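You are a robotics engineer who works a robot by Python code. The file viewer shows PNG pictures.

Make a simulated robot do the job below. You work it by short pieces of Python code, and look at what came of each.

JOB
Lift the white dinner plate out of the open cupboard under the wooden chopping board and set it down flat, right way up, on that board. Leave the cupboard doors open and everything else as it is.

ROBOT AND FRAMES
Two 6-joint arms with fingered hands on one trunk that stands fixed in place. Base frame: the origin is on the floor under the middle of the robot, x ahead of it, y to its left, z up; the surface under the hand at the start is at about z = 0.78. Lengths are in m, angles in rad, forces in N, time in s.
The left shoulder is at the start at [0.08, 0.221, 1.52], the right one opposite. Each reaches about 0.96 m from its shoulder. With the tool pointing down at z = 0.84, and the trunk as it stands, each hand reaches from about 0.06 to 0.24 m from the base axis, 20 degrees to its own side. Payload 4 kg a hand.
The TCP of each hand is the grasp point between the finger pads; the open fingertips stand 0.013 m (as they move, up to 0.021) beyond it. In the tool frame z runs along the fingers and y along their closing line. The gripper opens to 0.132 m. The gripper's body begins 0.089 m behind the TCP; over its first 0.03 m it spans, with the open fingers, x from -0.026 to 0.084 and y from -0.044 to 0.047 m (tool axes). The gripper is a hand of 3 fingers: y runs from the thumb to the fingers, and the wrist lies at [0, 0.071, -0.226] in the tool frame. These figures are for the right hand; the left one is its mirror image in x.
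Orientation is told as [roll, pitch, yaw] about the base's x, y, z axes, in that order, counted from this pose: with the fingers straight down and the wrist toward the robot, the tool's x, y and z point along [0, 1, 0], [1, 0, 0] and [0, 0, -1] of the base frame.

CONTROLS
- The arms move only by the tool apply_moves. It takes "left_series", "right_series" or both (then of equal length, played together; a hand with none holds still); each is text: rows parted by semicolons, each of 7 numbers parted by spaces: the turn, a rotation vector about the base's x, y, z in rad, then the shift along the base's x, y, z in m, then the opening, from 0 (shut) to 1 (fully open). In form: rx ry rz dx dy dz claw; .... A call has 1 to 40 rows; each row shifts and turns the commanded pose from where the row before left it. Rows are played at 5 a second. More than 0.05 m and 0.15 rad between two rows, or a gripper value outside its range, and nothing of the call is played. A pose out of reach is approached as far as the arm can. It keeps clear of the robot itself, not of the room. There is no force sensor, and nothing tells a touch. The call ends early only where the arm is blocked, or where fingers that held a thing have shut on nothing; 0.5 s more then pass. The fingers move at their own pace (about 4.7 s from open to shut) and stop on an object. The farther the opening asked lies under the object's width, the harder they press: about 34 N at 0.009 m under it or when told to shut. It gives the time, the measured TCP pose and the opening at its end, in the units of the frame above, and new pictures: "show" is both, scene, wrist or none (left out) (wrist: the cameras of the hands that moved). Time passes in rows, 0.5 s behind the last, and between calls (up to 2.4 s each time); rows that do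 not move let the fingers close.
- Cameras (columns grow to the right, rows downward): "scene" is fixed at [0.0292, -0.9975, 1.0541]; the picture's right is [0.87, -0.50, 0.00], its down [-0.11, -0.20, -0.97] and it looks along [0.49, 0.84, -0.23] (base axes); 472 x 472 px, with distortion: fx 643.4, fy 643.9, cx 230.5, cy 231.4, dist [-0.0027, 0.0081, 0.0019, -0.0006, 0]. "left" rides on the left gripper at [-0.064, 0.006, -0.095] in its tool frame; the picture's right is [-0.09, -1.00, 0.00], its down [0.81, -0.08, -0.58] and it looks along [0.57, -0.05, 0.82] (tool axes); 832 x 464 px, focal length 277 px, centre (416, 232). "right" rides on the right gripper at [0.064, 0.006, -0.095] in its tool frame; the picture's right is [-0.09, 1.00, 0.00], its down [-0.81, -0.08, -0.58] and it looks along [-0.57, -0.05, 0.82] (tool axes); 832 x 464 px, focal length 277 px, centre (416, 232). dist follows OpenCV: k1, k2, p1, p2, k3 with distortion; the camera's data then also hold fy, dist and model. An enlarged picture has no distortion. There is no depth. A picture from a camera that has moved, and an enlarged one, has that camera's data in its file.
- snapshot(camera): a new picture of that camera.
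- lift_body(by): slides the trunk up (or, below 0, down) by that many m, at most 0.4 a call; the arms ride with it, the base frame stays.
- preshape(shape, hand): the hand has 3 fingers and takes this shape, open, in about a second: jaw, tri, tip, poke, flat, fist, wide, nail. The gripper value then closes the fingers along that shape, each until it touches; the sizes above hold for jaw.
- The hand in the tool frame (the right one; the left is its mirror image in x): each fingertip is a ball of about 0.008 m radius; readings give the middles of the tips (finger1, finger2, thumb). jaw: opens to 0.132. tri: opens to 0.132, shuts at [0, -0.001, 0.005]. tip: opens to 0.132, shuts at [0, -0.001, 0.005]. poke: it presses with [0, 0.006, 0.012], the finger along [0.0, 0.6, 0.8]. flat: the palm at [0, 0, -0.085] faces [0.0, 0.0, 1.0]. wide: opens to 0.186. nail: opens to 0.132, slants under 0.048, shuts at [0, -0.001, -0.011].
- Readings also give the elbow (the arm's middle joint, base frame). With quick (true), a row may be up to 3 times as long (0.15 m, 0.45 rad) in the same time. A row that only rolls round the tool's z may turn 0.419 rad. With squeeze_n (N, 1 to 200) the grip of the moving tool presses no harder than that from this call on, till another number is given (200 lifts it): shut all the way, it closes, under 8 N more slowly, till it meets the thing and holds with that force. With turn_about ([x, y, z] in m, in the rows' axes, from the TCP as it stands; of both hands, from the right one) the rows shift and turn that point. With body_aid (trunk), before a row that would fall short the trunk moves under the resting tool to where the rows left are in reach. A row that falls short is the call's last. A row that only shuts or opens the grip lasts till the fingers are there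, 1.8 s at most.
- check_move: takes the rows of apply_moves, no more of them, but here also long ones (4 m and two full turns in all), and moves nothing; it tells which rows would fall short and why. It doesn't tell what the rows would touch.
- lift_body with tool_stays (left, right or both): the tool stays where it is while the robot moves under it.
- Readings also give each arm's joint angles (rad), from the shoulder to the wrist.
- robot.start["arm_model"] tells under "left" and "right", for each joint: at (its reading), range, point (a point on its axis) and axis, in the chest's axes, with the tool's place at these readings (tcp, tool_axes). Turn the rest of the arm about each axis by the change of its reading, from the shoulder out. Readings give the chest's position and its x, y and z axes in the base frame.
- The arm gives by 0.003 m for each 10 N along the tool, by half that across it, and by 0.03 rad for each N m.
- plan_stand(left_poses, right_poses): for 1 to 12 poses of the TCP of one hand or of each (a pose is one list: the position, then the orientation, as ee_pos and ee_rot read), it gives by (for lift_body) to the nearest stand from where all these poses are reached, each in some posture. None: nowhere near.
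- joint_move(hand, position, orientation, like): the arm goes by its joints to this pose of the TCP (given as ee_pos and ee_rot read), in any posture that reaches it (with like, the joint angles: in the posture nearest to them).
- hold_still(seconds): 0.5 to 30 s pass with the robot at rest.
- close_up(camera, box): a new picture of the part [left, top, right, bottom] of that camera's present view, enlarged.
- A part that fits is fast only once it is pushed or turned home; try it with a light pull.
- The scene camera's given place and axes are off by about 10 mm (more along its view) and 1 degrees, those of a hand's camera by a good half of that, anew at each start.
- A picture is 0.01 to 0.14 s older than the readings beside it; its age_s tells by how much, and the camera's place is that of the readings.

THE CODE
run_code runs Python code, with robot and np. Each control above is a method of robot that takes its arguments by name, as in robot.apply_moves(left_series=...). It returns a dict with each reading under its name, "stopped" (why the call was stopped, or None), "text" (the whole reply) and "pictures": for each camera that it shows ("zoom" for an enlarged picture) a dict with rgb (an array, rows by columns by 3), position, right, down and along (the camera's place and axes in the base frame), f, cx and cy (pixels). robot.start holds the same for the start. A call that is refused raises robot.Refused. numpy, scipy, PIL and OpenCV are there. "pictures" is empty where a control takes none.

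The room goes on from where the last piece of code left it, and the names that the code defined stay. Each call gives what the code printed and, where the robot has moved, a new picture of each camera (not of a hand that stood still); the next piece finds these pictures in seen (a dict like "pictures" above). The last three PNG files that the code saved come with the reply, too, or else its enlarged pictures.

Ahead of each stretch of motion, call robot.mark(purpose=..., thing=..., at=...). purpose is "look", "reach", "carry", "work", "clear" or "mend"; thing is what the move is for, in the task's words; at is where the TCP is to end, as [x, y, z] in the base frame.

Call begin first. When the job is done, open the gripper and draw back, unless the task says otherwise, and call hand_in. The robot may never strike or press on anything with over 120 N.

Request:
begin()

```text
The code runs in /workdir/runs/start0.
clock: 0.0
left_ee_pos: [0.6064, 0.2205, 0.9524]
left_ee_rot: [0.0, -0.499, 0.0]
left_gripper_width: 0.132
left_shape: jaw
left_fingertips: [[-0.0122, 0.0738, 0.0047], [0.0121, 0.0747, 0.0045], [-0.0008, -0.075, 0.0041]]
left_joint angles: [0.0, 0.258, 0.0, 1.477, 0.0, -1.932, 0.0]
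left_elbow: [0.2138, 0.2215, 1.1657]
right_ee_pos: [0.6403, -0.2331, 0.9508]
right_ee_rot: [0.002, 0.0, 0.0]
right_gripper_width: 0.1321
right_shape: jaw
right_fingertips: [[0.0118, 0.0731, 0.0048], [-0.0122, 0.0733, 0.0041], [0.0003, -0.0753, 0.0034]]
right_joint angles: [0.019, 0.841, 0.0, 0.485, -0.014, -2.023, -0.021]
right_elbow: [0.386, -0.2287, 1.297]
trunk travel left (down, up): [-0.773, 0.067]
chest position: [0.0042, -0.001, 1.5192]
chest axes: [[1.0, -0.0002, -0.0033], [0.0002, 1.0, 0.0], [0.0033, 0.0, 1.0]]
at 0 s; pictures: scene, right, left
```

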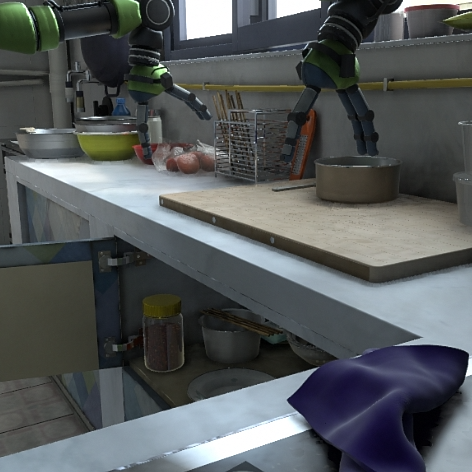

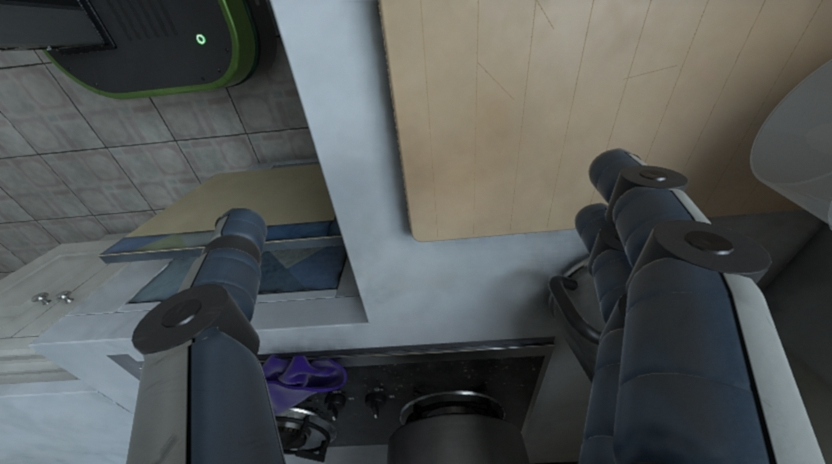

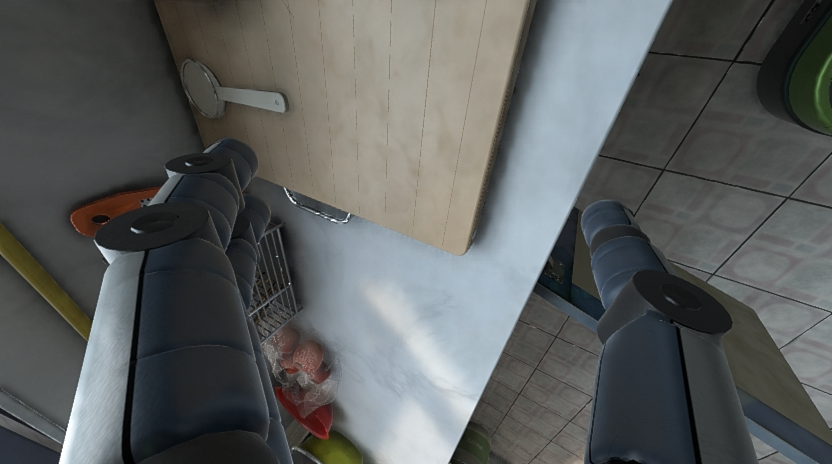

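```python
import json
from PIL import Image
s=robot.start
for k,v in s.items():
    if k not in('pictures','text'): print(k,v)
for c,p in s['pictures'].items():
    print(c,{k:v for k,v in p.items() if k!='rgb'})
r=robot.close_up(camera='scene',box=[100,260,340,460]); z1=r['pictures']['zoom']; print({k:v for k,v in z1.items() if k!='rgb'}, z1['rgb'].shape)
r=robot.close_up(camera='scene',box=[140,60,472,330]); z2=r['pictures']['zoom']
r=robot.close_up(camera='scene',box=[0,0,472,472]); z3=r['pictures']['zoom']
```

```text
stopped None
clock 0.0
left_ee_pos [0.6064, 0.2205, 0.9524]
left_ee_rot [0.0, -0.499, 0.0]
left_gripper_width 0.132
left_shape jaw
left_fingertips [[-0.0122, 0.0738, 0.0047], [0.0121, 0.0747, 0.0045], [-0.0008, -0.075, 0.0041]]
left_joint angles [0.0, 0.258, 0.0, 1.477, 0.0, -1.932, 0.0]
left_elbow [0.2138, 0.2215, 1.1657]
right_ee_pos [0.6403, -0.2331, 0.9508]
right_ee_rot [0.002, 0.0, 0.0]
right_gripper_width 0.1321
right_shape jaw
right_fingertips [[0.0118, 0.0731, 0.0048], [-0.0122, 0.0733, 0.0041], [0.0003, -0.0753, 0.0034]]
right_joint angles [0.019, 0.841, 0.0, 0.485, -0.014, -2.023, -0.021]
right_elbow [0.386, -0.2287, 1.297]
trunk travel left (down, up) [-0.773, 0.067]
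chest position [0.0042, -0.001, 1.5192]
chest axes [[1.0, -0.0002, -0.0033], [0.0002, 1.0, 0.0], [0.0033, 0.0, 1.0]]
arm_model {'left': {'at': [0.0, 0.25831, 0.0, 1.47725, 0.0, -1.93138, 0.0], 'range': [[-1.8675, 1.8675], [-1.15192, 2.16421], [0.0, 0.0], [0.03491, 2.56563], [-2.86234, 2.86234], [-2.00713, 2.00713], [-3.00197, 3.00197]], 'point': [[0.0747, 0.2209, 0.104], [0.075, 0.2209, 0.0004], [0.1041, 0.2209, -0.1083], [0.2087, 0.2209, -0.352], [0.3229, 0.2209, -0.3711], [0.5522, 0.2209, -0.3322], [0.5388, 0.2209, -0.4009]], 'axis': [[-0.0033, 0.0, 1.0], [0.0, -1.0, 0.0], [0.0, 0.0, 0.0], [0.0, -1.0, 0.0], [-0.9859, 0.0, -0.1673], [0.0, -1.0, 0.0], [0.1914, 0.0, 0.9815]], 'slides': [False, False, False, False, False, False, False], 'tcp': [0.5996, 0.2209, -0.5639], 'tool_axes': [[0.0, 1.0, 0.0], [0.8749, 0.0, 0.4843], [0.4843, 0.0, -0.8749]]}, 'right': {'at': [0.02007, 0.84038, 0.0, 0.48607, -0.01414, -2.02249, -0.02147], 'range': [[-1.8675, 1.8675], [-1.15192, 2.16421], [0.0, 0.0], [0.03491, 2.56563], [-2.86234, 2.86234], [-2.00713, 2.00713], [-3.00197, 3.00197]], 'point': [[0.0747, -0.2208, 0.104], [0.075, -0.2208, 0.0004], [0.159, -0.2225, -0.0744], [0.3803, -0.2269, -0.2205], [0.4775, -0.2288, -0.2835], [0.7033, -0.2334, -0.339], [0.6586, -0.2333, -0.3929]], 'axis': [[0.0033, 0.0, -1.0], [-0.02, -0.9998, 0.0], [0.0, 0.0, 0.0], [-0.02, -0.9998, 0.0], [0.9709, -0.0194, -0.2388], [-0.0167, -0.9998, 0.0137], [-0.6388, 0.0001, -0.7694]], 'slides': [False, False, False, False, False, False, False], 'tcp': [0.6338, -0.2333, -0.565], 'tool_axes': [[0.0002, 1.0, 0.0], [1.0, -0.0002, 0.0052], [0.0052, 0.0, -1.0]]}}
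scene {'position': array([ 0.0292, -0.9975,  1.0541]), 'right': array([ 0.8671, -0.4981,  0.    ]), 'down': array([-0.1123, -0.1955, -0.9742]), 'along': array([ 0.4852,  0.8448, -0.2255]), 'f': 643.4, 'cx': 230.5, 'cy': 231.4, 'fy': 643.9, 'dist': array([-0.0027,  0.0081,  0.0019, -0.0006,  0.    ]), 'model': 'radial', 'age_s': 0.053}
right {'position': array([ 0.6456, -0.1703,  1.0449]), 'right': array([ 9.956e-01, -9.370e-02, -7.000e-04]), 'down': array([-0.0763, -0.8146,  0.5751]), 'along': array([-0.0545, -0.5726, -0.818 ]), 'f': 277.1, 'cx': 416.0, 'cy': 232.0, 'age_s': 0.041}
left {'position': array([0.565 , 0.1574, 1.0391]), 'right': array([-0.8739, -0.0928, -0.4772]), 'down': array([-0.3428,  0.8137,  0.4695]), 'along': array([ 0.3447,  0.5738, -0.7429]), 'f': 277.1, 'cx': 416.0, 'cy': 232.0, 'age_s': 0.033}
{'position': array([ 0.0292, -0.9975,  1.0541]), 'right': array([ 0.8671, -0.4981,  0.    ]), 'down': array([-0.1123, -0.1955, -0.9742]), 'along': array([ 0.4852,  0.8448, -0.2255]), 'f': 1265.7, 'cx': 256.5, 'cy': -7.2, 'age_s': 0.053} (472, 472, 3)
at 0 s; pictures: 002_zoom.png, 003_zoom.png, 004_zoom.png
```

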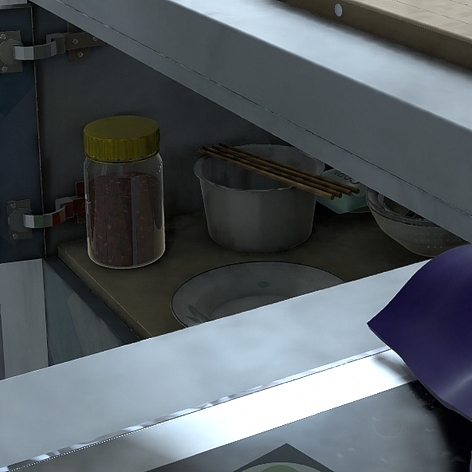

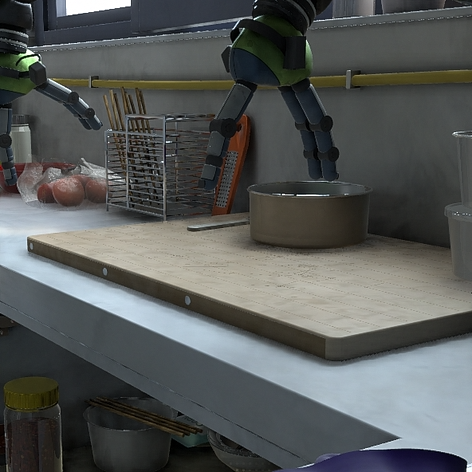

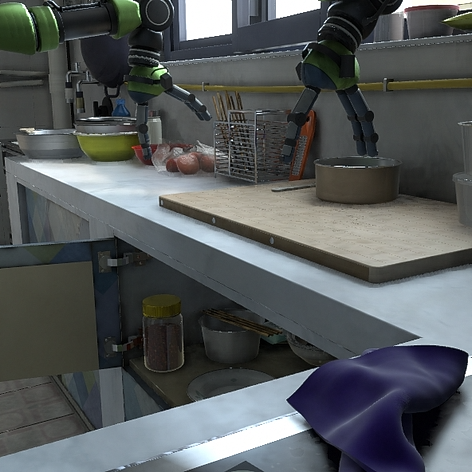

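```python
import cv2
from scipy.spatial.transform import Rotation as Rot
def ray(p,u,v):
    f=p['f']; fy=p.get('fy',f)
    x=(u-p['cx'])/f; y=(v-p['cy'])/fy
    if 'dist' in p and p['dist'] is not None:
        q=cv2.undistortPoints(np.array([[[u,v]]],float),np.array([[f,0,p['cx']],[0,fy,p['cy']],[0,0,1]]),np.array(p['dist']))[0,0]; x,y=q
    d=np.array(p['along'])+x*np.array(p['right'])+y*np.array(p['down'])
    return np.array(p['position']),d/np.linalg.norm(d)
def hit(p,u,v,val,ax=2):
    o,d=ray(p,u,v); return o+d*(val-o[ax])/d[ax]
def tri(*obs):
    A=np.zeros((3,3));b=np.zeros(3);R=[]
    for p,u,v in obs:
        o,d=ray(p,u,v);M=np.eye(3)-np.outer(d,d);A+=M;b+=M@o;R.append((o,M))
    X=np.linalg.solve(A,b); return X,[round(float(np.linalg.norm(M@(X-o))),4) for o,M in R]
def proj(p,X):
    d=np.array(X)-p['position']; z=d@p['along']
    return np.stack([p['cx']+p['f']*(d@p['right'])/z,p['cy']+p.get('fy',p['f'])*(d@p['down'])/z],-1)
np.set_printoptions(precision=4,suppress=True)
P0=robot.start['pictures']; S0,L0,R0=P0['scene'],P0['left'],P0['right']
print('board near-left top',tri((S0,160,195),(L0,463,256)))
print('board near-right top',tri((S0,373,267),(R0,414,241)))
for z in (0.75,0.78,0.80):
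  print(z,'counter edge R',hit(R0,271,0,z),hit(R0,368,321,z),'L',hit(L0,673,0,z),hit(L0,450,462,z),'S',hit(S0,420,337,z),hit(S0,16,162,z))
print('counter inner corner',tri((S0,420,337),(R0,368,321)))
def up(p,box,name,sc=3,gain=1.0):
    im=Image.fromarray(np.clip(255*(p['rgb']/255.)**(1/gain),0,255).astype(np.uint8)).crop(box); im=im.resize((int(im.width*sc),int(im.height*sc)),Image.LANCZOS); im.save(name)
r=robot.close_up(camera='scene',box=[170,330,290,450]); z4=r['pictures']['zoom']
r=robot.close_up(camera='right',box=[80,130,400,370]); z5=r['pictures']['zoom']
r=robot.close_up(camera='left',box=[480,150,832,464]); z6=r['pictures']['zoom']
```

```text
board near-left top (array([0.6152, 0.3475, 0.8023]), [0.0002, 0.0002])
board near-right top (array([ 0.6271, -0.3512,  0.8045]), [0.0011, 0.0011])
0.75 counter edge R [ 0.5295 -0.1343  0.75  ] [ 0.5285 -0.5513  0.75  ] L [0.5323 0.122  0.75  ] [0.532  1.0265 0.75  ] S [ 0.5996 -0.4715  0.75  ] [0.5559 1.6123 0.75  ]
0.78 counter edge R [ 0.5413 -0.138   0.78  ] [ 0.5404 -0.5125  0.78  ] L [0.5357 0.1256 0.78  ] [0.5354 0.9363 0.78  ] S [ 0.5433 -0.5234  0.78  ] [0.5039 1.3548 0.78  ]
0.8 counter edge R [ 0.5492 -0.1404  0.8   ] [ 0.5483 -0.4867  0.8   ] L [0.5379 0.1281 0.8   ] [0.5377 0.8762 0.8   ] S [ 0.5058 -0.558   0.8   ] [0.4693 1.1832 0.8   ]
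counter inner corner (array([ 0.5417, -0.52  ,  0.7776]), [0.004, 0.004])
at 0 s; pictures: 005_zoom.png, 006_zoom.png, 007_zoom.png
```

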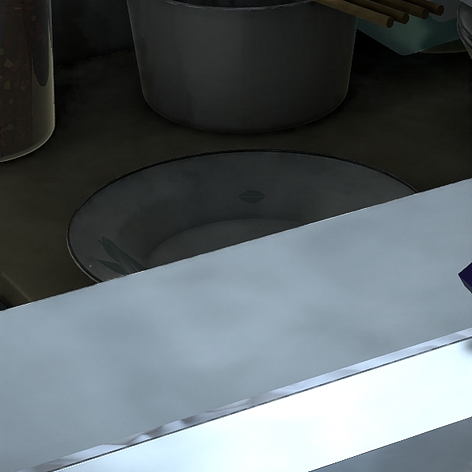

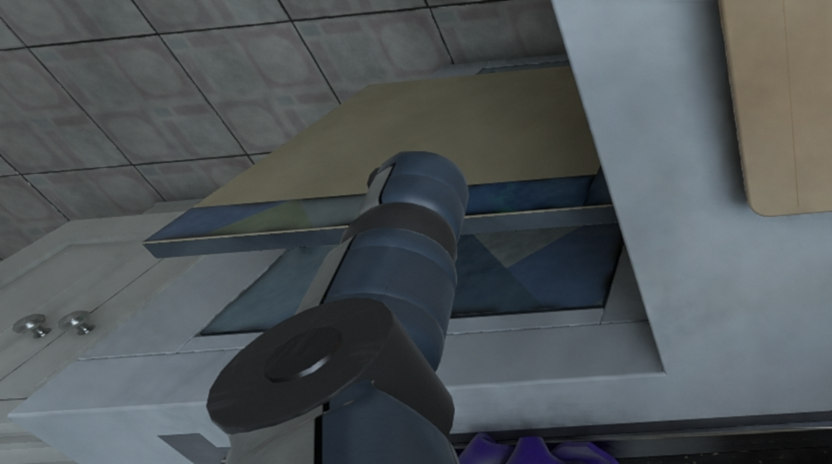

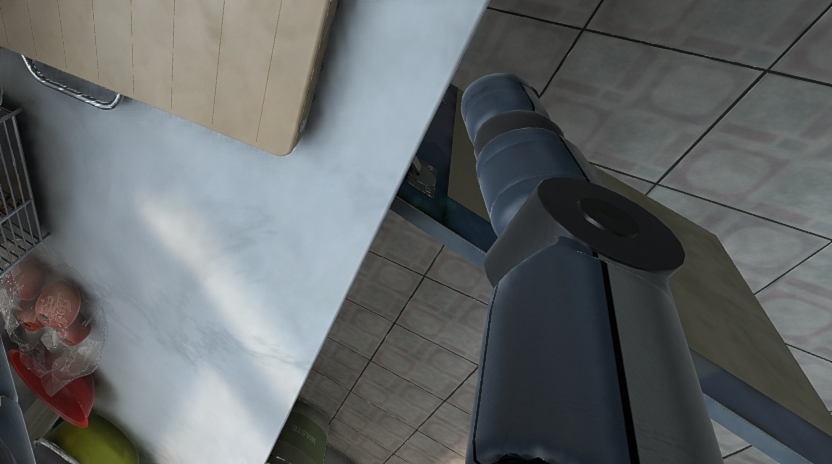

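```python
for x in (0.54,0.56,0.58):
    print('x',x)
    print(' apron bottom',hit(S0,116,236,x,0),hit(S0,335,357,x,0), hit(z1,60,8,x,0),hit(z1,470,240,x,0))
    print(' door hinge edge top/bottom',hit(z1,35,0,x,0),hit(z1,44,259,x,0))
    print(' shelf front',hit(z1,58,247,x,0),hit(z1,150,334,x,0))
for z in (0.35,0.38,0.40,0.42,0.45):
    print('z',z,'jar',hit(z1,126,258,z),'pot',hit(z1,260,235,z),'plate left',hit(z4,68,237,z+.025),'far',hit(z4,250,150,z+.025))
print('pot on board',hit(z2,309,238,.803),hit(z2,251,238,.803),hit(z2,367,238,.803),'strainer',hit(z2,189,229,.803),hit(L0,285,103,.803),hit(L0,200,85,.803))
print('board far', hit(L0,207,143,.803),hit(L0,155,0,.803))
print('cont',hit(z2,455,280,.803))
for z in (0.68,0.70,.72):
  print('right door',hit(z5,145,243,z),hit(z5,612,207,z),'left door',hit(z6,395,197,z),hit(z6,830,445,z),hit(S0,0,245,z),hit(S0,115,238,z))
```

```text
x 0.54
 apron bottom [0.54   0.4446 0.6945] [ 0.54   -0.3838  0.7029] [0.54   0.3478 0.7072] [ 0.54   -0.3919  0.7057]
 door hinge edge top/bottom [0.54   0.4312 0.6995] [0.54   0.4368 0.3584]
 shelf front [0.54   0.3843 0.3955] [0.54   0.1178 0.4013]
x 0.56
 apron bottom [0.56   0.501  0.6804] [ 0.56   -0.3598  0.6892] [0.56   0.4005 0.6936] [ 0.56   -0.3682  0.692 ]
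 door hinge edge top/bottom [0.56   0.4871 0.6856] [0.56   0.4929 0.3312]
 shelf front [0.56   0.4384 0.3697] [0.56   0.1615 0.3758]
x 0.58
 apron bottom [0.58   0.5575 0.6664] [ 0.58   -0.3358  0.6754] [0.58   0.4531 0.68  ] [ 0.58   -0.3445  0.6784]
 door hinge edge top/bottom [0.58   0.543  0.6717] [0.58   0.5491 0.3039]
 shelf front [0.58   0.4925 0.344 ] [0.58   0.2052 0.3502]
z 0.35 jar [0.6393 0.4041 0.35  ] pot [0.8259 0.3802 0.35  ] plate left [0.6119 0.2135 0.375 ] far [0.7611 0.2616 0.375 ]
z 0.38 jar [0.6133 0.3443 0.38  ] pot [0.792  0.3215 0.38  ] plate left [0.5861 0.16   0.405 ] far [0.7287 0.206  0.405 ]
z 0.4 jar [0.596  0.3045 0.4   ] pot [0.7693 0.2824 0.4   ] plate left [0.569  0.1243 0.425 ] far [0.7072 0.1689 0.425 ]
z 0.42 jar [0.5786 0.2647 0.42  ] pot [0.7467 0.2433 0.42  ] plate left [0.5518 0.0887 0.445 ] far [0.6856 0.1318 0.445 ]
z 0.45 jar [0.5527 0.205  0.45  ] pot [0.7128 0.1846 0.45  ] plate left [0.5261 0.0352 0.475 ] far [0.6533 0.0762 0.475 ]
pot on board [0.9959 0.1067 0.803 ] [0.9155 0.1529 0.803 ] [1.0762 0.0606 0.803 ] strainer [0.8787 0.276  0.803 ] [0.8594 0.234  0.803 ] [1.0249 0.2391 0.803 ]
board far [1.0577 0.3266 0.803 ] [1.0653 0.1505 0.803 ]
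cont [ 0.9507 -0.2239  0.803 ]
right door [ 0.0767 -0.4246  0.68  ] [ 0.4991 -0.4244  0.68  ] left door [0.5242 0.4421 0.68  ] [0.1568 0.5141 0.68  ] [0.2915 0.5533 0.68  ] [0.5511 0.4838 0.68  ]
right door [ 0.1079 -0.4107  0.7   ] [ 0.5071 -0.4105  0.7   ] left door [0.5265 0.4262 0.7   ] [0.1795 0.4942 0.7   ] [0.2775 0.4704 0.7   ] [0.5232 0.4046 0.7   ]
right door [ 0.1391 -0.3968  0.72  ] [ 0.5152 -0.3966  0.72  ] left door [0.5287 0.4103 0.72  ] [0.2022 0.4744 0.72  ] [0.2635 0.3875 0.72  ] [0.4953 0.3254 0.72  ]
at 0 s; pictures: none, as the robot has not moved
```

```python
from scipy.optimize import least_squares
rim4=[(97,281),(80,267),(70,251),(67,237),(72,219),(88,200),(115,181),(150,166),(200,154),(250,150),(300,153),(350,163),(390,177),(415,191)]
def fitc(P):
    A=np.c_[2*P[:,0],2*P[:,1],np.ones(len(P))];b=(P[:,:2]**2).sum(1);s=np.linalg.lstsq(A,b,rcond=None)[0];r=np.sqrt(s[2]+s[0]**2+s[1]**2)
    return s[:2],r,np.std(np.linalg.norm(P[:,:2]-s[:2],axis=1))
for z in (0.36,0.38,0.40,0.42):
    print(z,fitc(np.array([hit(z4,u,v,z) for u,v in rim4])))
for z in (0.2,0.3): print('base',hit(R0,258,50,z),hit(R0,230,85,z),hit(R0,115,46,z),hit(R0,85,0,z))
r=robot.close_up(camera='scene',box=[260,0,430,170]); z7=r['pictures']['zoom']
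r=robot.close_up(camera='scene',box=[60,0,230,170]); z8=r['pictures']['zoom']
r=robot.close_up(camera='scene',box=[80,330,200,450]); z9=r['pictures']['zoom']
up(z7,(0,0,472,472),'a.png',2,1.5);up(z8,(0,0,472,472),'b.png',2,1.5);up(z9,(0,0,472,472),'c.png',2,1.7)
for p in (-1.05,-1.2):
  print(robot.plan_stand(left_poses=[[0.60,0.12,0.39,0,p,0],[0.30,0.15,0.45,0,p,0]])['text'])
  print(robot.plan_stand(left_poses=[[0.67,0.05,0.82,0,p,0],[0.30,0.15,0.88,0,p,0]])['text'])
```

```text
0.36 (array([0.7245, 0.1912]), np.float64(0.11071543485910983), np.float64(0.0007026436787642719))
0.38 (array([0.7045, 0.1569]), np.float64(0.10752524800248602), np.float64(0.0006823974987105419))
0.4 (array([0.6845, 0.1227]), np.float64(0.10433506114586319), np.float64(0.0006621513186568474))
0.42 (array([0.6644, 0.0884]), np.float64(0.10114487428923977), np.float64(0.0006419051386031124))
base [ 0.2412 -0.1591  0.2   ] [ 0.1321 -0.2287  0.2   ] [-0.1161 -0.117   0.2   ] [-0.122  -0.0263  0.2   ]
base [ 0.2891 -0.1604  0.3   ] [ 0.1929 -0.2218  0.3   ] [-0.0259 -0.1233  0.3   ] [-0.0312 -0.0433  0.3   ]
by: -0.6
by: -0.2
by: -0.6
by: -0.2
at 0 s; pictures: scene, a.png, b.png, c.png
```

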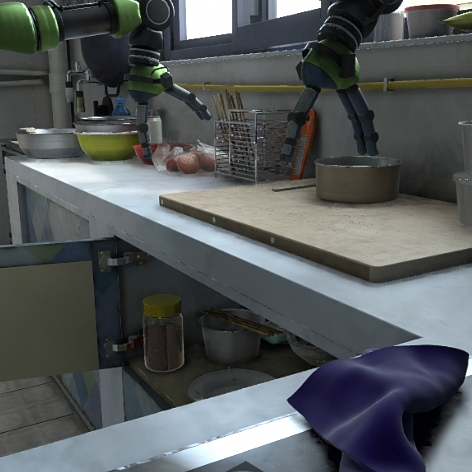

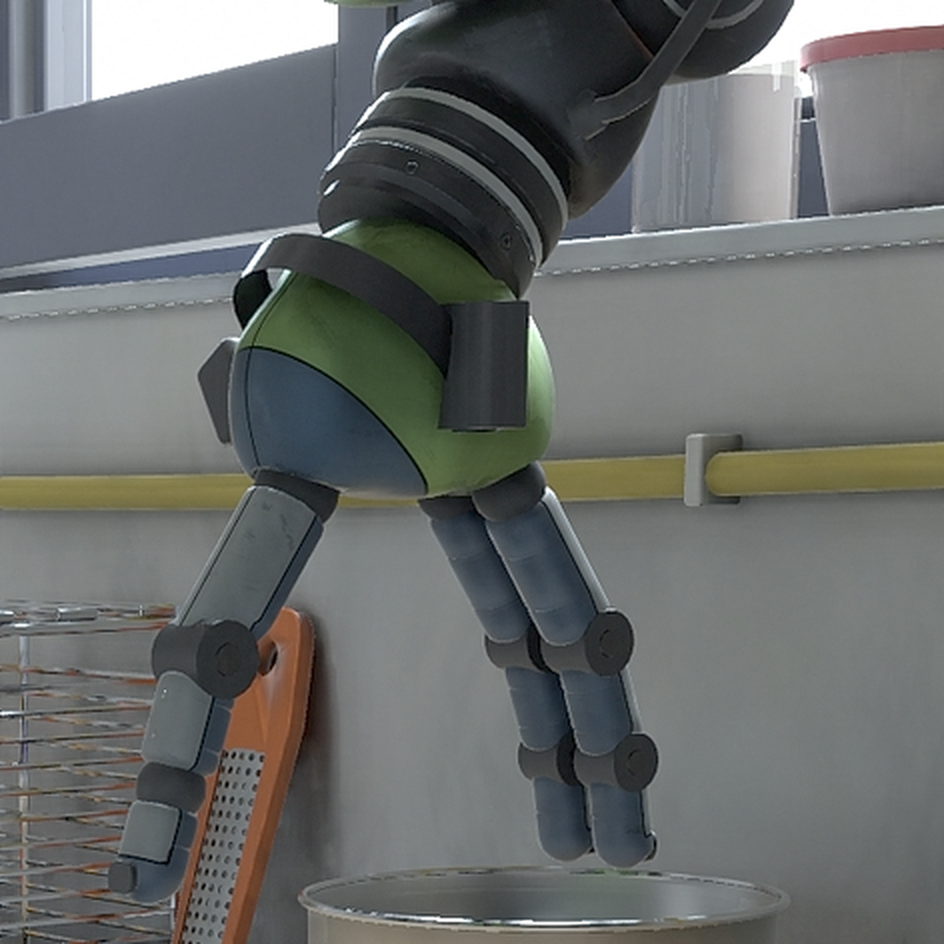

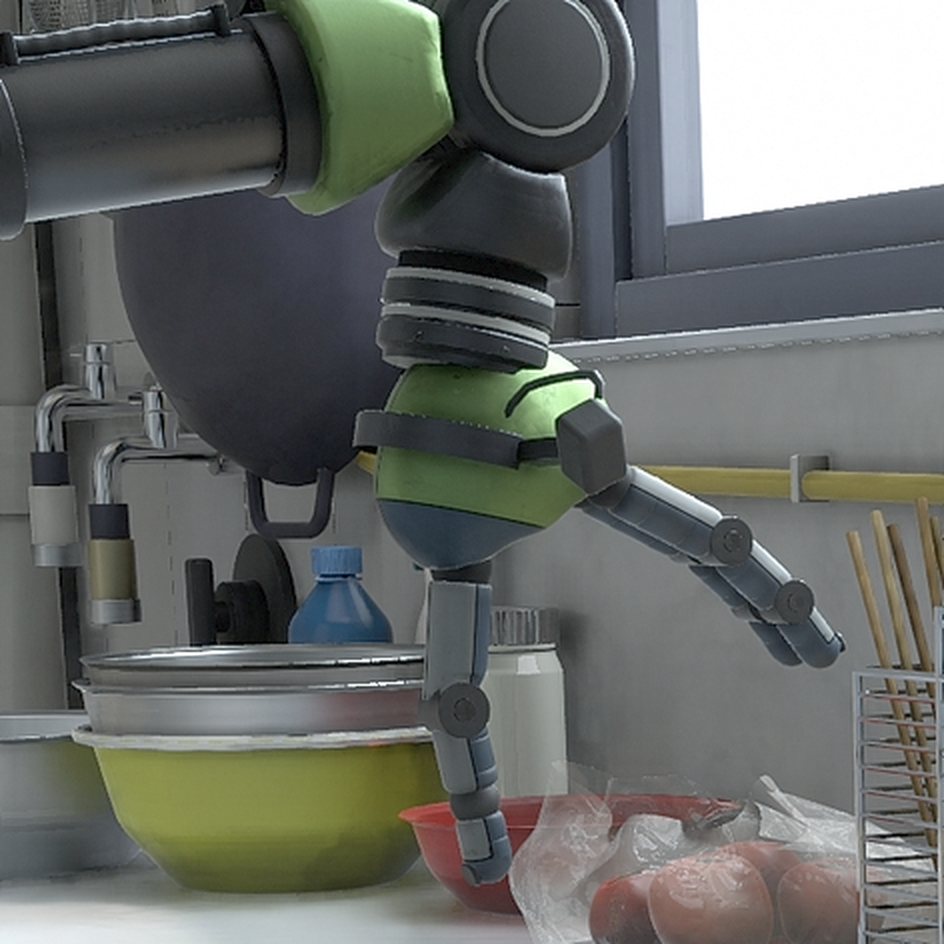

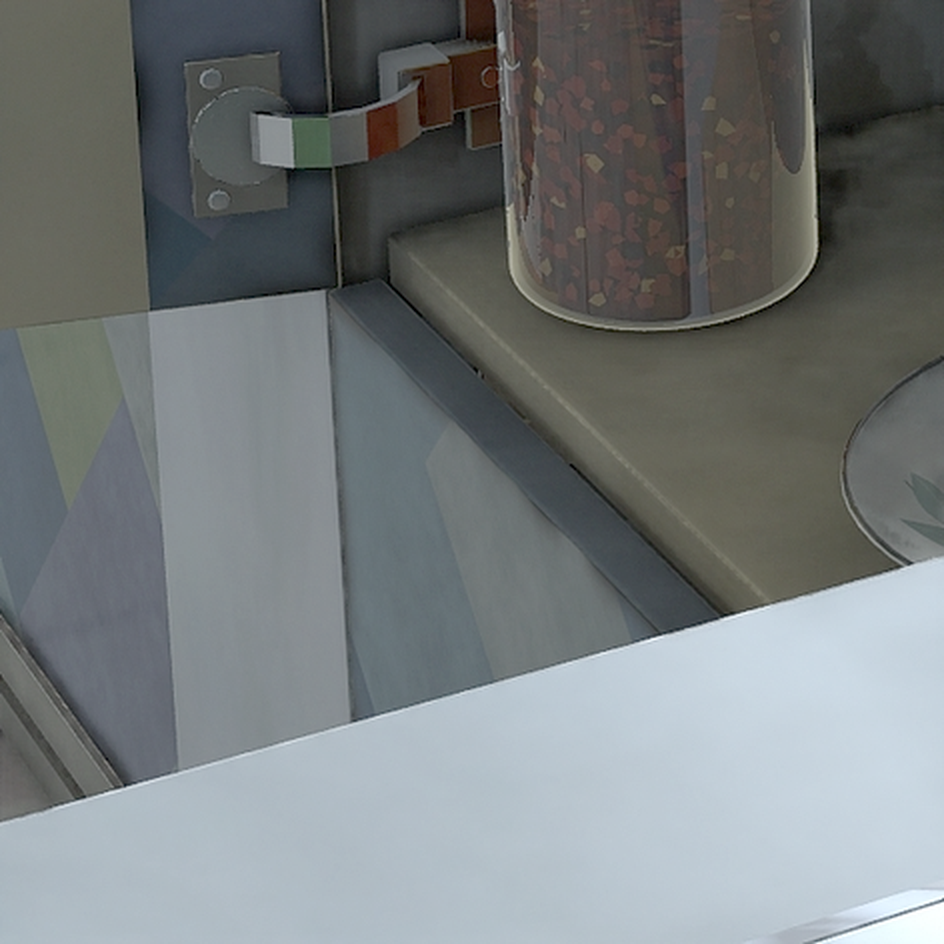

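```python
RB=np.array([[0,1,0],[1,0,0],[0,0,-1]],float).T
def RE(e): return Rot.from_euler('xyz',e)
def toolR(e): return RE(e).as_matrix()@RB
last=robot.start
cmd={h:dict(p=np.array(last[h+'_ee_pos']),R=RE(last[h+'_ee_rot']),g=1.0) for h in('left','right')}
def path(h,wps,n=None,v=0.035,w=0.11,blend=0,start=None):
    c=start or cmd[h]; Ps=[c['p']]+[np.array(x[0],float) for x in wps]; Rs=[c['R']]+[x[1] if isinstance(x[1],Rot) else RE(x[1]) for x in wps]; G=[c['g']]+[x[2] for x in wps]
    L=[max(np.linalg.norm(Ps[i+1]-Ps[i])/v,(Rs[i+1]*Rs[i].inv()).magnitude()/w,1e-6) for i in range(len(wps))]
    T=np.r_[0,np.cumsum(L)]
    if n is None: n=max(2,int(np.ceil(T[-1]*1.3))+1)
    tt=(np.arange(n)+.5)/n; vel=np.minimum(1,np.minimum(tt,1-tt)/0.23); s=np.cumsum(vel)/vel.sum()*T[-1]
    def pos(t): return np.array([np.interp(t,T,[p[k] for p in Ps]) for k in range(3)])
    out=[]
    for t in s:
        i=min(np.searchsorted(T,t,side='right')-1,len(L)-1); a=min(1,(t-T[i])/L[i])
        b=min(blend,t,T[-1]-t); p=np.mean([pos(t+d) for d in np.linspace(-b,b,11)],0)
        out.append((p,Rot.from_rotvec((Rs[i+1]*Rs[i].inv()).as_rotvec()*a)*Rs[i],G[i]+(G[i+1]-G[i])*a))
    return out
def rows(h,pts):
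    p,R=cmd[h]['p'],cmd[h]['R'];o=[]
    for q,Q,g in pts:
        o.append(' '.join('%.5f'%x for x in [*(Q*R.inv()).as_rotvec(),*(q-p),min(1,max(0,g))]));p,R=q,Q
    return '; '.join(o)
def brief(r,hs=('left',)):
    print('t',r['clock'],'stopped',r['stopped'],'chest',r['chest position'])
    for h in hs: print(h,r[h+'_ee_pos'],r[h+'_ee_rot'],r[h+'_gripper_width'],r[h+'_fingertips'],r[h+'_joint angles'],'elbow',r[h+'_elbow'])
def play(left=None,right=None,**kw):
    global last
    a={}
    if left: a['left_series']=rows('left',left)
    if right: a['right_series']=rows('right',right)
    r=robot.apply_moves(**a,**kw); last=r
    for h,pts in(('left',left),('right',right)):
        if pts:
            cmd[h]=dict(p=pts[-1][0].copy(),R=pts[-1][1],g=pts[-1][2])
    brief(r,[h for h,x in(('left',left),('right',right)) if x])
    if r['stopped']: print(r['text'])
    return r
def lift(by,**kw):
    global last
    r=robot.lift_body(by=by,**kw); last=r
    for h in cmd: cmd[h]['p']=np.array(r[h+'_ee_pos']); cmd[h]['R']=RE(r[h+'_ee_rot'])
    brief(r,('left','right')); return r
yaw=-0.148
def onl(x,z): return np.array([x,0.2205+np.tan(yaw)*(x-0.079),z])
e=[0,-1.2,yaw]
pts=[(onl(.44,.90),RE(e),.3),(onl(.61,.785),RE(e),.3),(onl(.61,.785),RE([0,-1.35,yaw]),.3),(onl(.61,.84),RE(e),.3),(onl(.31,.87),RE(e),.3),(onl(.66,.87),RE(e),.3),(onl(.66,.82),RE(e),.3)]
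print(robot.check_move(left_series=rows('left',pts))['text'])
print(robot.check_move(right_series=rows('right',path('right',[([0.40,-0.225,0.95],[0,-0.7,0],1)])))['text'])
```

```text
every row is in reach
left fingertips at the last pose, as now bent (base frame): [[0.688, 0.118, 0.888], [0.691, 0.141, 0.888], [0.635, 0.138, 0.749]]
right hand would fall short: row 1, 2, 3, 4, 5, 6, 7, 8, 9, 10 (row 1: joint 5 at its end (1 is at the shoulder); short by 0.007 m and 0.017 rad; another posture of the arm reaches the last pose; with body_aid the robot looks for a place from which the rows are in reach)
right fingertips at the last pose, as now bent (base frame): [[0.457, -0.213, 0.995], [0.457, -0.237, 0.995], [0.342, -0.225, 0.9]]
at 0 s; pictures: scene
```

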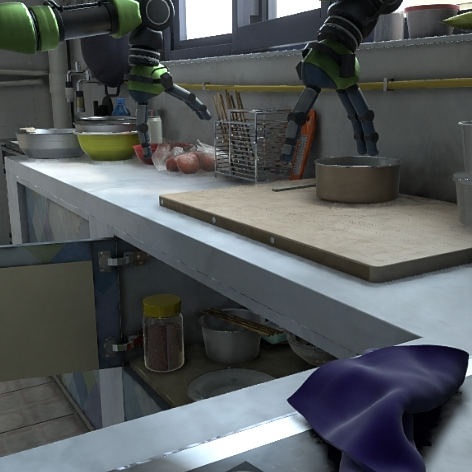

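```python
AM=robot.start['arm_model']
def fk(h,q,rd=None):
    rd=rd or last; m=AM[h]; R=np.eye(3); t=np.zeros(3); J=[]
    for i in range(7):
        a=np.array(m['axis'][i]); p=np.array(m['point'][i]); J.append(R@p+t)
        if np.linalg.norm(a)<.5: continue
        Q=Rot.from_rotvec(a/np.linalg.norm(a)*(q[i]-m['at'][i])).as_matrix(); t=t+R@(p-Q@p); R=R@Q
    C=np.array(rd['chest axes']).T; c=np.array(rd['chest position'])
    return C@(R@np.array(m['tcp'])+t)+c, C@R@np.array(m['tool_axes']).T, [C@j+c for j in J]
q0=np.array(last['right_joint angles']); print(fk('right',q0)[:2])
for q1 in ([0,-0.3,0,1.75,0,-1.6,0],[0,-0.4,0,1.85,0,-1.6,0],[0,-0.3,0,1.6,0,-1.5,0]):
    p,R,J=fk('right',q1); print(p,Rot.from_matrix(R@RB.T).as_euler('xyz'),J[3],J[5])
q1=np.array([0,-0.3,0,1.75,0,-1.6,0])
n=12; tt=(np.arange(n)+.5)/n; vel=np.minimum(1,np.minimum(tt,1-tt)/0.23); ss=np.cumsum(vel)/vel.sum()
rp=[]
for a in ss:
    p,R,J=fk('right',q0+(q1-q0)*a); rp.append((p,Rot.from_matrix(R@RB.T),1.0)); print(p,rp[-1][1].as_euler('xyz'))
lp=path('left',[(onl(.44,.91),e,.3)],n=n)
print(robot.check_move(left_series=rows('left',lp),right_series=rows('right',rp))['text'])
```

```text
(array([ 0.636 , -0.2338,  0.9522]), array([[-0.0003,  1.    ,  0.0009],
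       [ 1.    ,  0.0003, -0.0001],
       [-0.0001,  0.0009, -1.    ]]))
[ 0.3968 -0.2218  0.8416] [-0.     -0.5481 -0.0002] [ 0.0046 -0.2218  1.1499] [ 0.3395 -0.2219  1.071 ]
[ 0.3603 -0.2218  0.8509] [-0.     -0.5481 -0.0002] [-0.0319 -0.2218  1.1592] [ 0.303  -0.2219  1.0803]
[ 0.3697 -0.2218  0.7899] [-0.     -0.4981 -0.0002] [ 0.0046 -0.2218  1.1499] [ 0.324  -0.2219  1.0219]
[ 0.6337 -0.2336  0.9455] [-0.0003 -0.0116  0.0004]
[ 0.6259 -0.2327  0.9263] [-0.0008 -0.0438  0.0007]
[ 0.6102 -0.2313  0.8972] [-0.0015 -0.0973  0.0011]
[ 0.5894 -0.2298  0.87  ] [-0.0021 -0.1564  0.0015]
[ 0.5653 -0.2283  0.8482] [-0.0025 -0.2154  0.0017]
[ 0.5385 -0.2269  0.8323] [-0.0027 -0.2745  0.0019]
[ 0.5095 -0.2256  0.8226] [-0.0027 -0.3336  0.0018]
[ 0.4791 -0.2244  0.8193] [-0.0023 -0.3927  0.0016]
[ 0.4479 -0.2233  0.8224] [-0.0017 -0.4518  0.0011]
[ 0.4194 -0.2224  0.831 ] [-0.0009 -0.5053  0.0005]
[ 0.4024 -0.222   0.8386] [-0.0003 -0.5374 -0.    ]
[ 0.3968 -0.2218  0.8416] [-0.     -0.5481 -0.0002]
right hand would fall short: row 1 (row 1: joint 5 at its end (1 is at the shoulder); short by 0.006 m and 0.017 rad; another posture of the arm reaches the last pose; with body_aid the robot looks for a place from which the rows are in reach)
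left fingertips at the last pose, as now bent (base frame): [[0.467, 0.15, 0.978], [0.471, 0.174, 0.978], [0.415, 0.17, 0.839]]
right fingertips at the last pose, as now bent (base frame): [[0.46, -0.21, 0.877], [0.46, -0.234, 0.877], [0.332, -0.222, 0.801]]
at 0 s; pictures: scene
```

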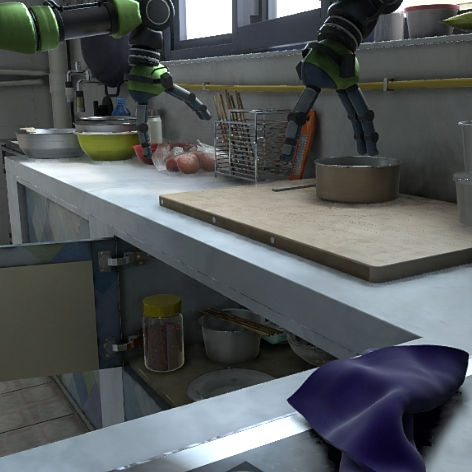

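```python
p0=cmd['right']['p']; p1=np.array([0.42,-0.225,0.95])
pit=-np.array([.07,.18,.30,.42,.53,.63,.72,.80,.87,.92,.95,.96])
rp=[(p0+(p1-p0)*a**1.3,RE([0,b,0]),1.0) for a,b in zip(ss,pit)]
print(robot.check_move(left_series=rows('left',lp),right_series=rows('right',rp))['text'])
```

```text
right hand would fall short: row 1, 2, 3, 4, 5, 6, 7, 8, 9, 10, 11, 12 (row 1: joint 5 at its end (1 is at the shoulder); short by 0.002 m and 0.07 rad; another posture of the arm reaches the last pose; with body_aid the robot looks for a place from which the rows are in reach)
left fingertips at the last pose, as now bent (base frame): [[0.467, 0.15, 0.978], [0.471, 0.174, 0.978], [0.415, 0.17, 0.839]]
right fingertips at the last pose, as now bent (base frame): [[0.464, -0.213, 1.009], [0.464, -0.237, 1.009], [0.377, -0.225, 0.888]]
at 0 s; pictures: scene
```

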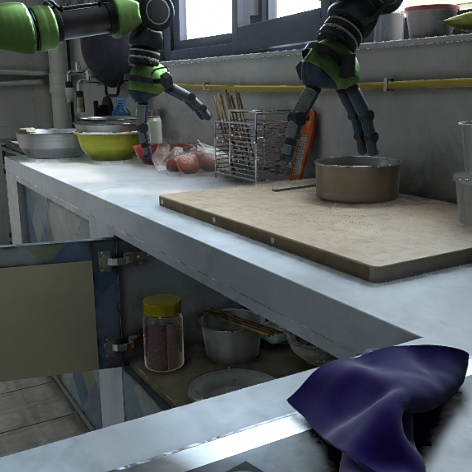

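```python
q1=np.array([0,-0.50,0,2.05,0,-1.42,0])
n=13; tt=(np.arange(n)+.5)/n; vel=np.minimum(1,np.minimum(tt,1-tt)/0.23); ss=np.cumsum(vel)/vel.sum()
rp=[]
for i,a in enumerate(ss):
    q=q0+(q1-q0)*a; b=1-(1-(i+1)/n)**1.7; q[5]=q0[5]+(q1[5]-q0[5])*(0.75*b+0.25*a)
    p,R,J=fk('right',q); rp.append((p,Rot.from_matrix(R@RB.T),1.0)); print(p,rp[-1][1].as_euler('xyz'),J[3])
lp=path('left',[(onl(.44,.91),e,.3)],n=n)
print(robot.check_move(left_series=rows('left',lp),right_series=rows('right',rp))['text'])
```

```text
[ 0.6459 -0.2338  0.9426] [-0.0012 -0.0647  0.0011] [ 0.3788 -0.2275  1.2909]
[ 0.6481 -0.2333  0.9232] [-0.0024 -0.1378  0.0019] [ 0.3628 -0.2269  1.2712]
[ 0.64   -0.2321  0.8967] [-0.0036 -0.22    0.0027] [ 0.3333 -0.226   1.2411]
[ 0.623  -0.2306  0.8717] [-0.0045 -0.3049  0.0034] [ 0.2939 -0.2249  1.2096]
[ 0.6011 -0.2292  0.854 ] [-0.0052 -0.3863  0.0039] [ 0.2506 -0.224   1.1837]
[ 0.575  -0.2277  0.8438] [-0.0056 -0.464   0.0042] [ 0.2042 -0.2232  1.1638]
[ 0.5454 -0.2264  0.8412] [-0.0056 -0.5379  0.0042] [ 0.1556 -0.2225  1.1503]
[ 0.513  -0.2251  0.8462] [-0.0052 -0.6077  0.0039] [ 0.1057 -0.222   1.1434]
[ 0.4788 -0.224   0.8587] [-0.0043 -0.6733  0.0032] [ 0.0552 -0.2217  1.1432]
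[ 0.4434 -0.223   0.8784] [-0.003  -0.7343  0.0022] [ 0.0052 -0.2216  1.1498]
[ 0.4141 -0.2223  0.9006] [-0.0015 -0.7843  0.001 ] [-0.0356 -0.2217  1.1604]
[ 0.3974 -0.222   0.9165] [-0.0004 -0.816   0.0001] [-0.0595 -0.2218  1.1689]
[ 0.3923 -0.2218  0.9224] [-0.     -0.8281 -0.0002] [-0.0673 -0.2218  1.1721]
every row is in reach
left fingertips at the last pose, as now bent (base frame): [[0.468, 0.15, 0.978], [0.471, 0.174, 0.978], [0.415, 0.17, 0.84]]
right fingertips at the last pose, as now bent (base frame): [[0.443, -0.21, 0.975], [0.443, -0.234, 0.975], [0.342, -0.222, 0.866]]
at 0 s; pictures: scene
```

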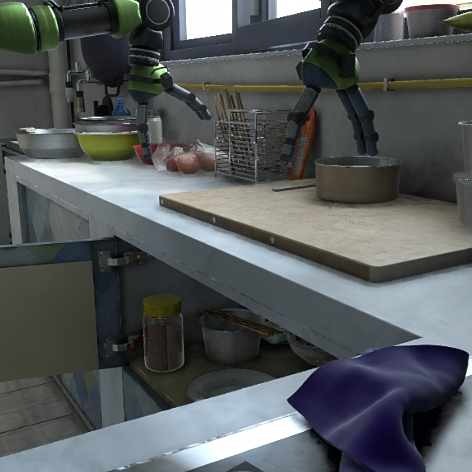

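```python
p1=np.array([0.395,-0.222,0.93]); rp=[]; x0=q0[[1,3]]
for i,a in enumerate(ss):
    q=q0+(q1-q0)*a; b=1-(1-(i+1)/n)**1.7; q[5]=q0[5]+(q1[5]-q0[5])*(0.6*b+0.4*a); tg=p0+(p1-p0)*a
    def f(x):
        qq=q.copy(); qq[[1,3]]=x; return (fk('right',qq)[0]-tg)[[0,2]]
    x0=least_squares(f,x0).x; q[[1,3]]=x0
    p,R,J=fk('right',q); rp.append((tg,RE([0,Rot.from_matrix(R@RB.T).as_euler('xyz')[1],0]),1.0)); print(tg,rp[-1][1].as_euler('xyz'),J[3])
print(robot.check_move(left_series=rows('left',lp),right_series=rows('right',rp))['text'])
```

```text
[ 0.6362 -0.2329  0.9505] [0.     0.0148 0.    ] [ 0.3962 -0.2278  1.3157]
[ 0.6239 -0.2324  0.9494] [0.     0.0668 0.    ] [ 0.4124 -0.2278  1.3434]
[ 0.6034 -0.2314  0.9477] [0.     0.1192 0.    ] [ 0.4249 -0.2274  1.3694]
[ 0.5789 -0.2303  0.9456] [0.    0.164 0.   ] [ 0.4335 -0.2269  1.3909]
[ 0.5544 -0.2292  0.9435] [0.     0.1982 0.    ] [ 0.4391 -0.2263  1.4076]
[ 0.5299 -0.2281  0.9414] [0.     0.2265 0.    ] [ 0.4429 -0.2257  1.4206]
[ 0.5054 -0.227   0.9394] [0.     0.2513 0.    ] [ 0.4455 -0.225   1.4308]
[ 0.4809 -0.2259  0.9373] [0.     0.2744 0.    ] [ 0.4473 -0.2243  1.4385]
[ 0.4564 -0.2248  0.9352] [0.     0.2967 0.    ] [ 0.4484 -0.2236  1.444 ]
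[ 0.4319 -0.2237  0.9331] [0.     0.3193 0.    ] [ 0.4491 -0.2229  1.4474]
[ 0.4114 -0.2227  0.9314] [0.     0.3375 0.    ] [ 0.4494 -0.2223  1.4491]
[ 0.3991 -0.2222  0.9303] [0.     0.3472 0.    ] [ 0.4496 -0.222   1.4499]
[ 0.395 -0.222  0.93 ] [0.     0.3496 0.    ] [ 0.4496 -0.2219  1.4502]
right hand would fall short: row 3, 4, 5, 6, 7, 8, 9, 10, 11, 12 (row 3: joint 5 at its end (1 is at the shoulder); short by 0.022 m and 0.052 rad; no clear posture reaches the last pose from here; with body_aid the robot looks for a place from which the rows are in reach)
left fingertips at the last pose, as now bent (base frame): [[0.468, 0.15, 0.978], [0.471, 0.174, 0.978], [0.415, 0.17, 0.84]]
right fingertips at the last pose, as now bent (base frame): [[0.46, -0.21, 0.902], [0.46, -0.234, 0.902], [0.32, -0.222, 0.954]]
at 0 s; pictures: scene
```

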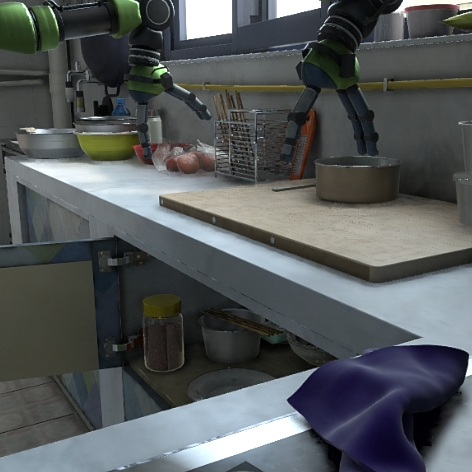

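```python
n=14; tt=(np.arange(n)+.5)/n; vel=np.minimum(1,np.minimum(tt,1-tt)/0.23); ss=np.cumsum(vel)/vel.sum()
q1=np.array([0,-0.50,0,2.08,0,-1.50,0]); rp=[]
for i,a in enumerate(ss):
    q=q0+(q1-q0)*a; q[3]=q0[3]+(q1[3]-q0[3])*(a+0.42*a*(1-a)); q[5]=max(q[5],-1.985)
    p,R,J=fk('right',q); rp.append((p,RE([0,Rot.from_matrix(R@RB.T).as_euler('xyz')[1],0]),1.0)); print(p,rp[-1][1].as_euler('xyz'),(p+R@[0,-.075,.004]))
lp=path('left',[(onl(.44,.91),e,.3)],n=n)
print(robot.check_move(left_series=rows('left',lp),right_series=rows('right',rp))['text'])
```

```text
[ 0.6448 -0.2338  0.9473] [ 0.     -0.0521  0.    ] [ 0.5701 -0.2339  0.9394]
[ 0.644  -0.2333  0.9406] [ 0.     -0.0899  0.    ] [ 0.5697 -0.2334  0.9299]
[ 0.6448 -0.2324  0.9297] [ 0.    -0.177  0.   ] [ 0.5717 -0.2325  0.9125]
[ 0.6404 -0.2312  0.9189] [ 0.     -0.2893  0.    ] [ 0.5696 -0.2314  0.8936]
[ 0.6279 -0.23    0.9118] [ 0.   -0.39  0.  ] [ 0.5601 -0.2302  0.8796]
[ 0.6084 -0.2286  0.9078] [ 0.     -0.4792  0.    ] [ 0.5437 -0.2289  0.8697]
[ 0.5829 -0.2273  0.9064] [ 0.    -0.557  0.   ] [ 0.5214 -0.2276  0.8634]
[ 0.5525 -0.2261  0.9073] [ 0.     -0.6232  0.    ] [ 0.4939 -0.2263  0.8602]
[ 0.5181 -0.2249  0.9099] [ 0.    -0.678  0.   ] [ 0.4622 -0.2251  0.8597]
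[ 0.4808 -0.2238  0.9138] [ 0.     -0.7212  0.    ] [ 0.4271 -0.224   0.8613]
[ 0.4411 -0.2229  0.9189] [ 0.    -0.753  0.   ] [ 0.3891 -0.223   0.8647]
[ 0.4092 -0.2223  0.9233] [ 0.     -0.7697  0.    ] [ 0.3581 -0.2223  0.8682]
[ 0.3896 -0.2219  0.926 ] [ 0.     -0.7764  0.    ] [ 0.3389 -0.2219  0.8706]
[ 0.3831 -0.2218  0.927 ] [ 0.     -0.7781  0.    ] [ 0.3325 -0.2218  0.8715]
every row is in reach
left fingertips at the last pose, as now bent (base frame): [[0.468, 0.15, 0.978], [0.471, 0.174, 0.978], [0.415, 0.17, 0.839]]
right fingertips at the last pose, as now bent (base frame): [[0.437, -0.21, 0.977], [0.437, -0.234, 0.977], [0.33, -0.222, 0.873]]
at 0 s; pictures: scene
```

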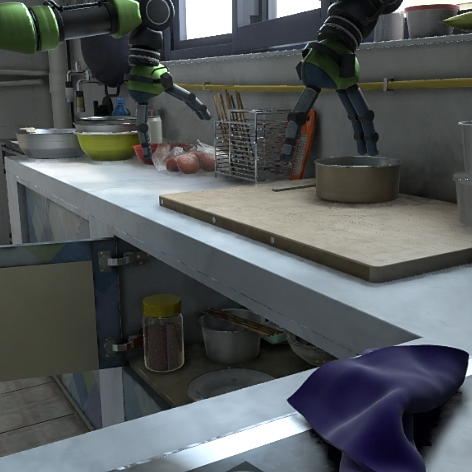

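```python
robot.mark(purpose='reach',thing='white dinner plate',at=[0.605,0.14,0.39])
r=play(left=lp,right=rp)
```

```text
t 3.5 stopped None chest [0.0004, -0.0008, 1.5202]
left [0.4381, 0.1661, 0.9118] [-0.007, -1.196, -0.141] 0.0331 [[-0.0123, 0.0219, 0.0036], [0.0125, 0.022, 0.0038], [0.0002, -0.0201, 0.0022]] [-0.15, -0.499, 0.0, 1.845, 0.002, -0.846, 0.002] elbow [-0.0662, 0.2412, 1.1729]
right [0.3819, -0.2224, 0.9282] [0.001, -0.776, -0.001] 0.1321 [[0.0118, 0.0731, 0.0048], [-0.0122, 0.0733, 0.0041], [0.0003, -0.0753, 0.0034]] [0.007, -0.508, 0.0, 2.086, 0.002, -1.503, -0.005] elbow [-0.0702, -0.2224, 1.1754]
at 3 s; pictures: scene, right, left
```

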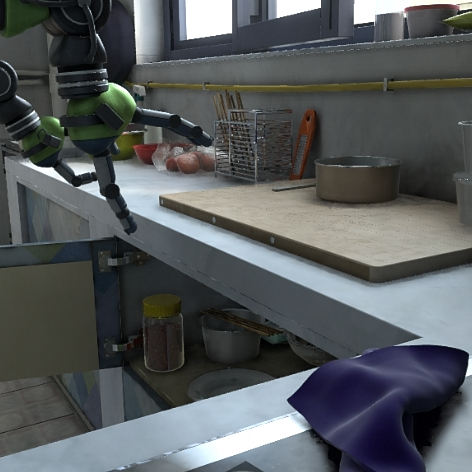

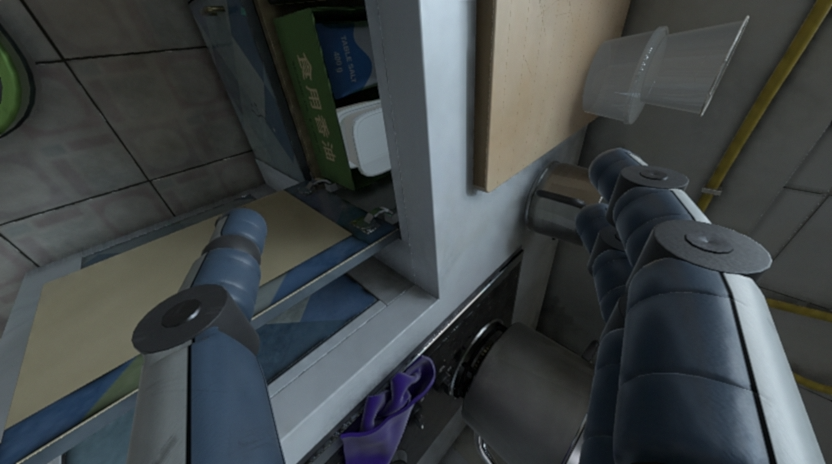

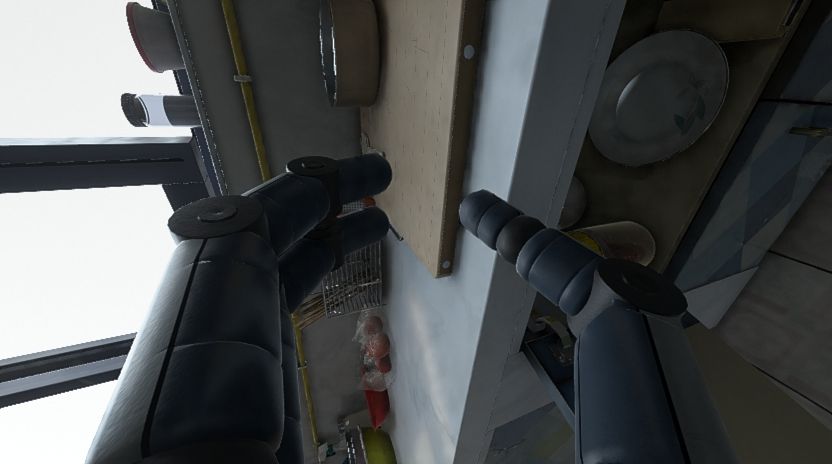

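```python
L1,R1,S1=seen['left'],seen['right'],seen['scene']; rd1=last
def cu(c,box): return robot.close_up(camera=c,box=box)['pictures']['zoom']
za=cu('left',[560,10,760,185]); zb=cu('left',[300,0,520,130]); zc=cu('scene',[0,100,120,220])
up(za,(0,0,832,464),'a.png',1.5,1.5);up(zb,(0,0,832,464),'b.png',1.5,1.3);up(zc,(0,0,472,472),'c.png',2,1.6)
def totool(p,rd,h='left'):
    R=toolR(rd[h+'_ee_rot']); t=np.array(rd[h+'_ee_pos']); q=dict(p)
    q['position']=R.T@(p['position']-t)
    for k in('right','down','along'): q[k]=R.T@p[k]
    return q
T1=totool(L1,rd1); T0=totool(L0,robot.start)
print(T1['position'],T1['along'],proj(T1,np.array(rd1['left_fingertips'])))
print('finger k1',hit(T1,215,214,-.024,0),'k2',hit(T1,312,164,-.023,0),'tip',hit(T1,374,172,-.012,0))
print('thumb k1',hit(T1,640,284,-.012,0),'k2',hit(T1,521,240,0,0),'tip',hit(T1,479,210,0,0))
print('open: finger k1',hit(T0,152,225,-.024,0),'k2',hit(T0,195,162,-.023,0),'thumb k1',hit(T0,682,298,-.012,0),'k2',hit(T0,620,247,0,0))
```

```text
[-0.0627  0.0042 -0.0945] [ 0.5713 -0.0533  0.8191] [[358.9824 189.5444]
 [360.191  239.9568]
 [459.7392 226.3724]]
finger k1 [-0.024   0.0487 -0.038 ] k2 [-0.023   0.0374 -0.0008] tip [-0.012   0.0184  0.0224]
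thumb k1 [-0.012  -0.0639 -0.039 ] k2 [ 0.     -0.0443 -0.0046] tip [ 0.     -0.0311  0.0171]
open: finger k1 [-0.024   0.0598 -0.0453] k2 [-0.023   0.0741 -0.0087] thumb k1 [-0.012  -0.0722 -0.0447] k2 [ 0.     -0.0856 -0.0056]
at 4 s; pictures: a.png, b.png, c.png
```

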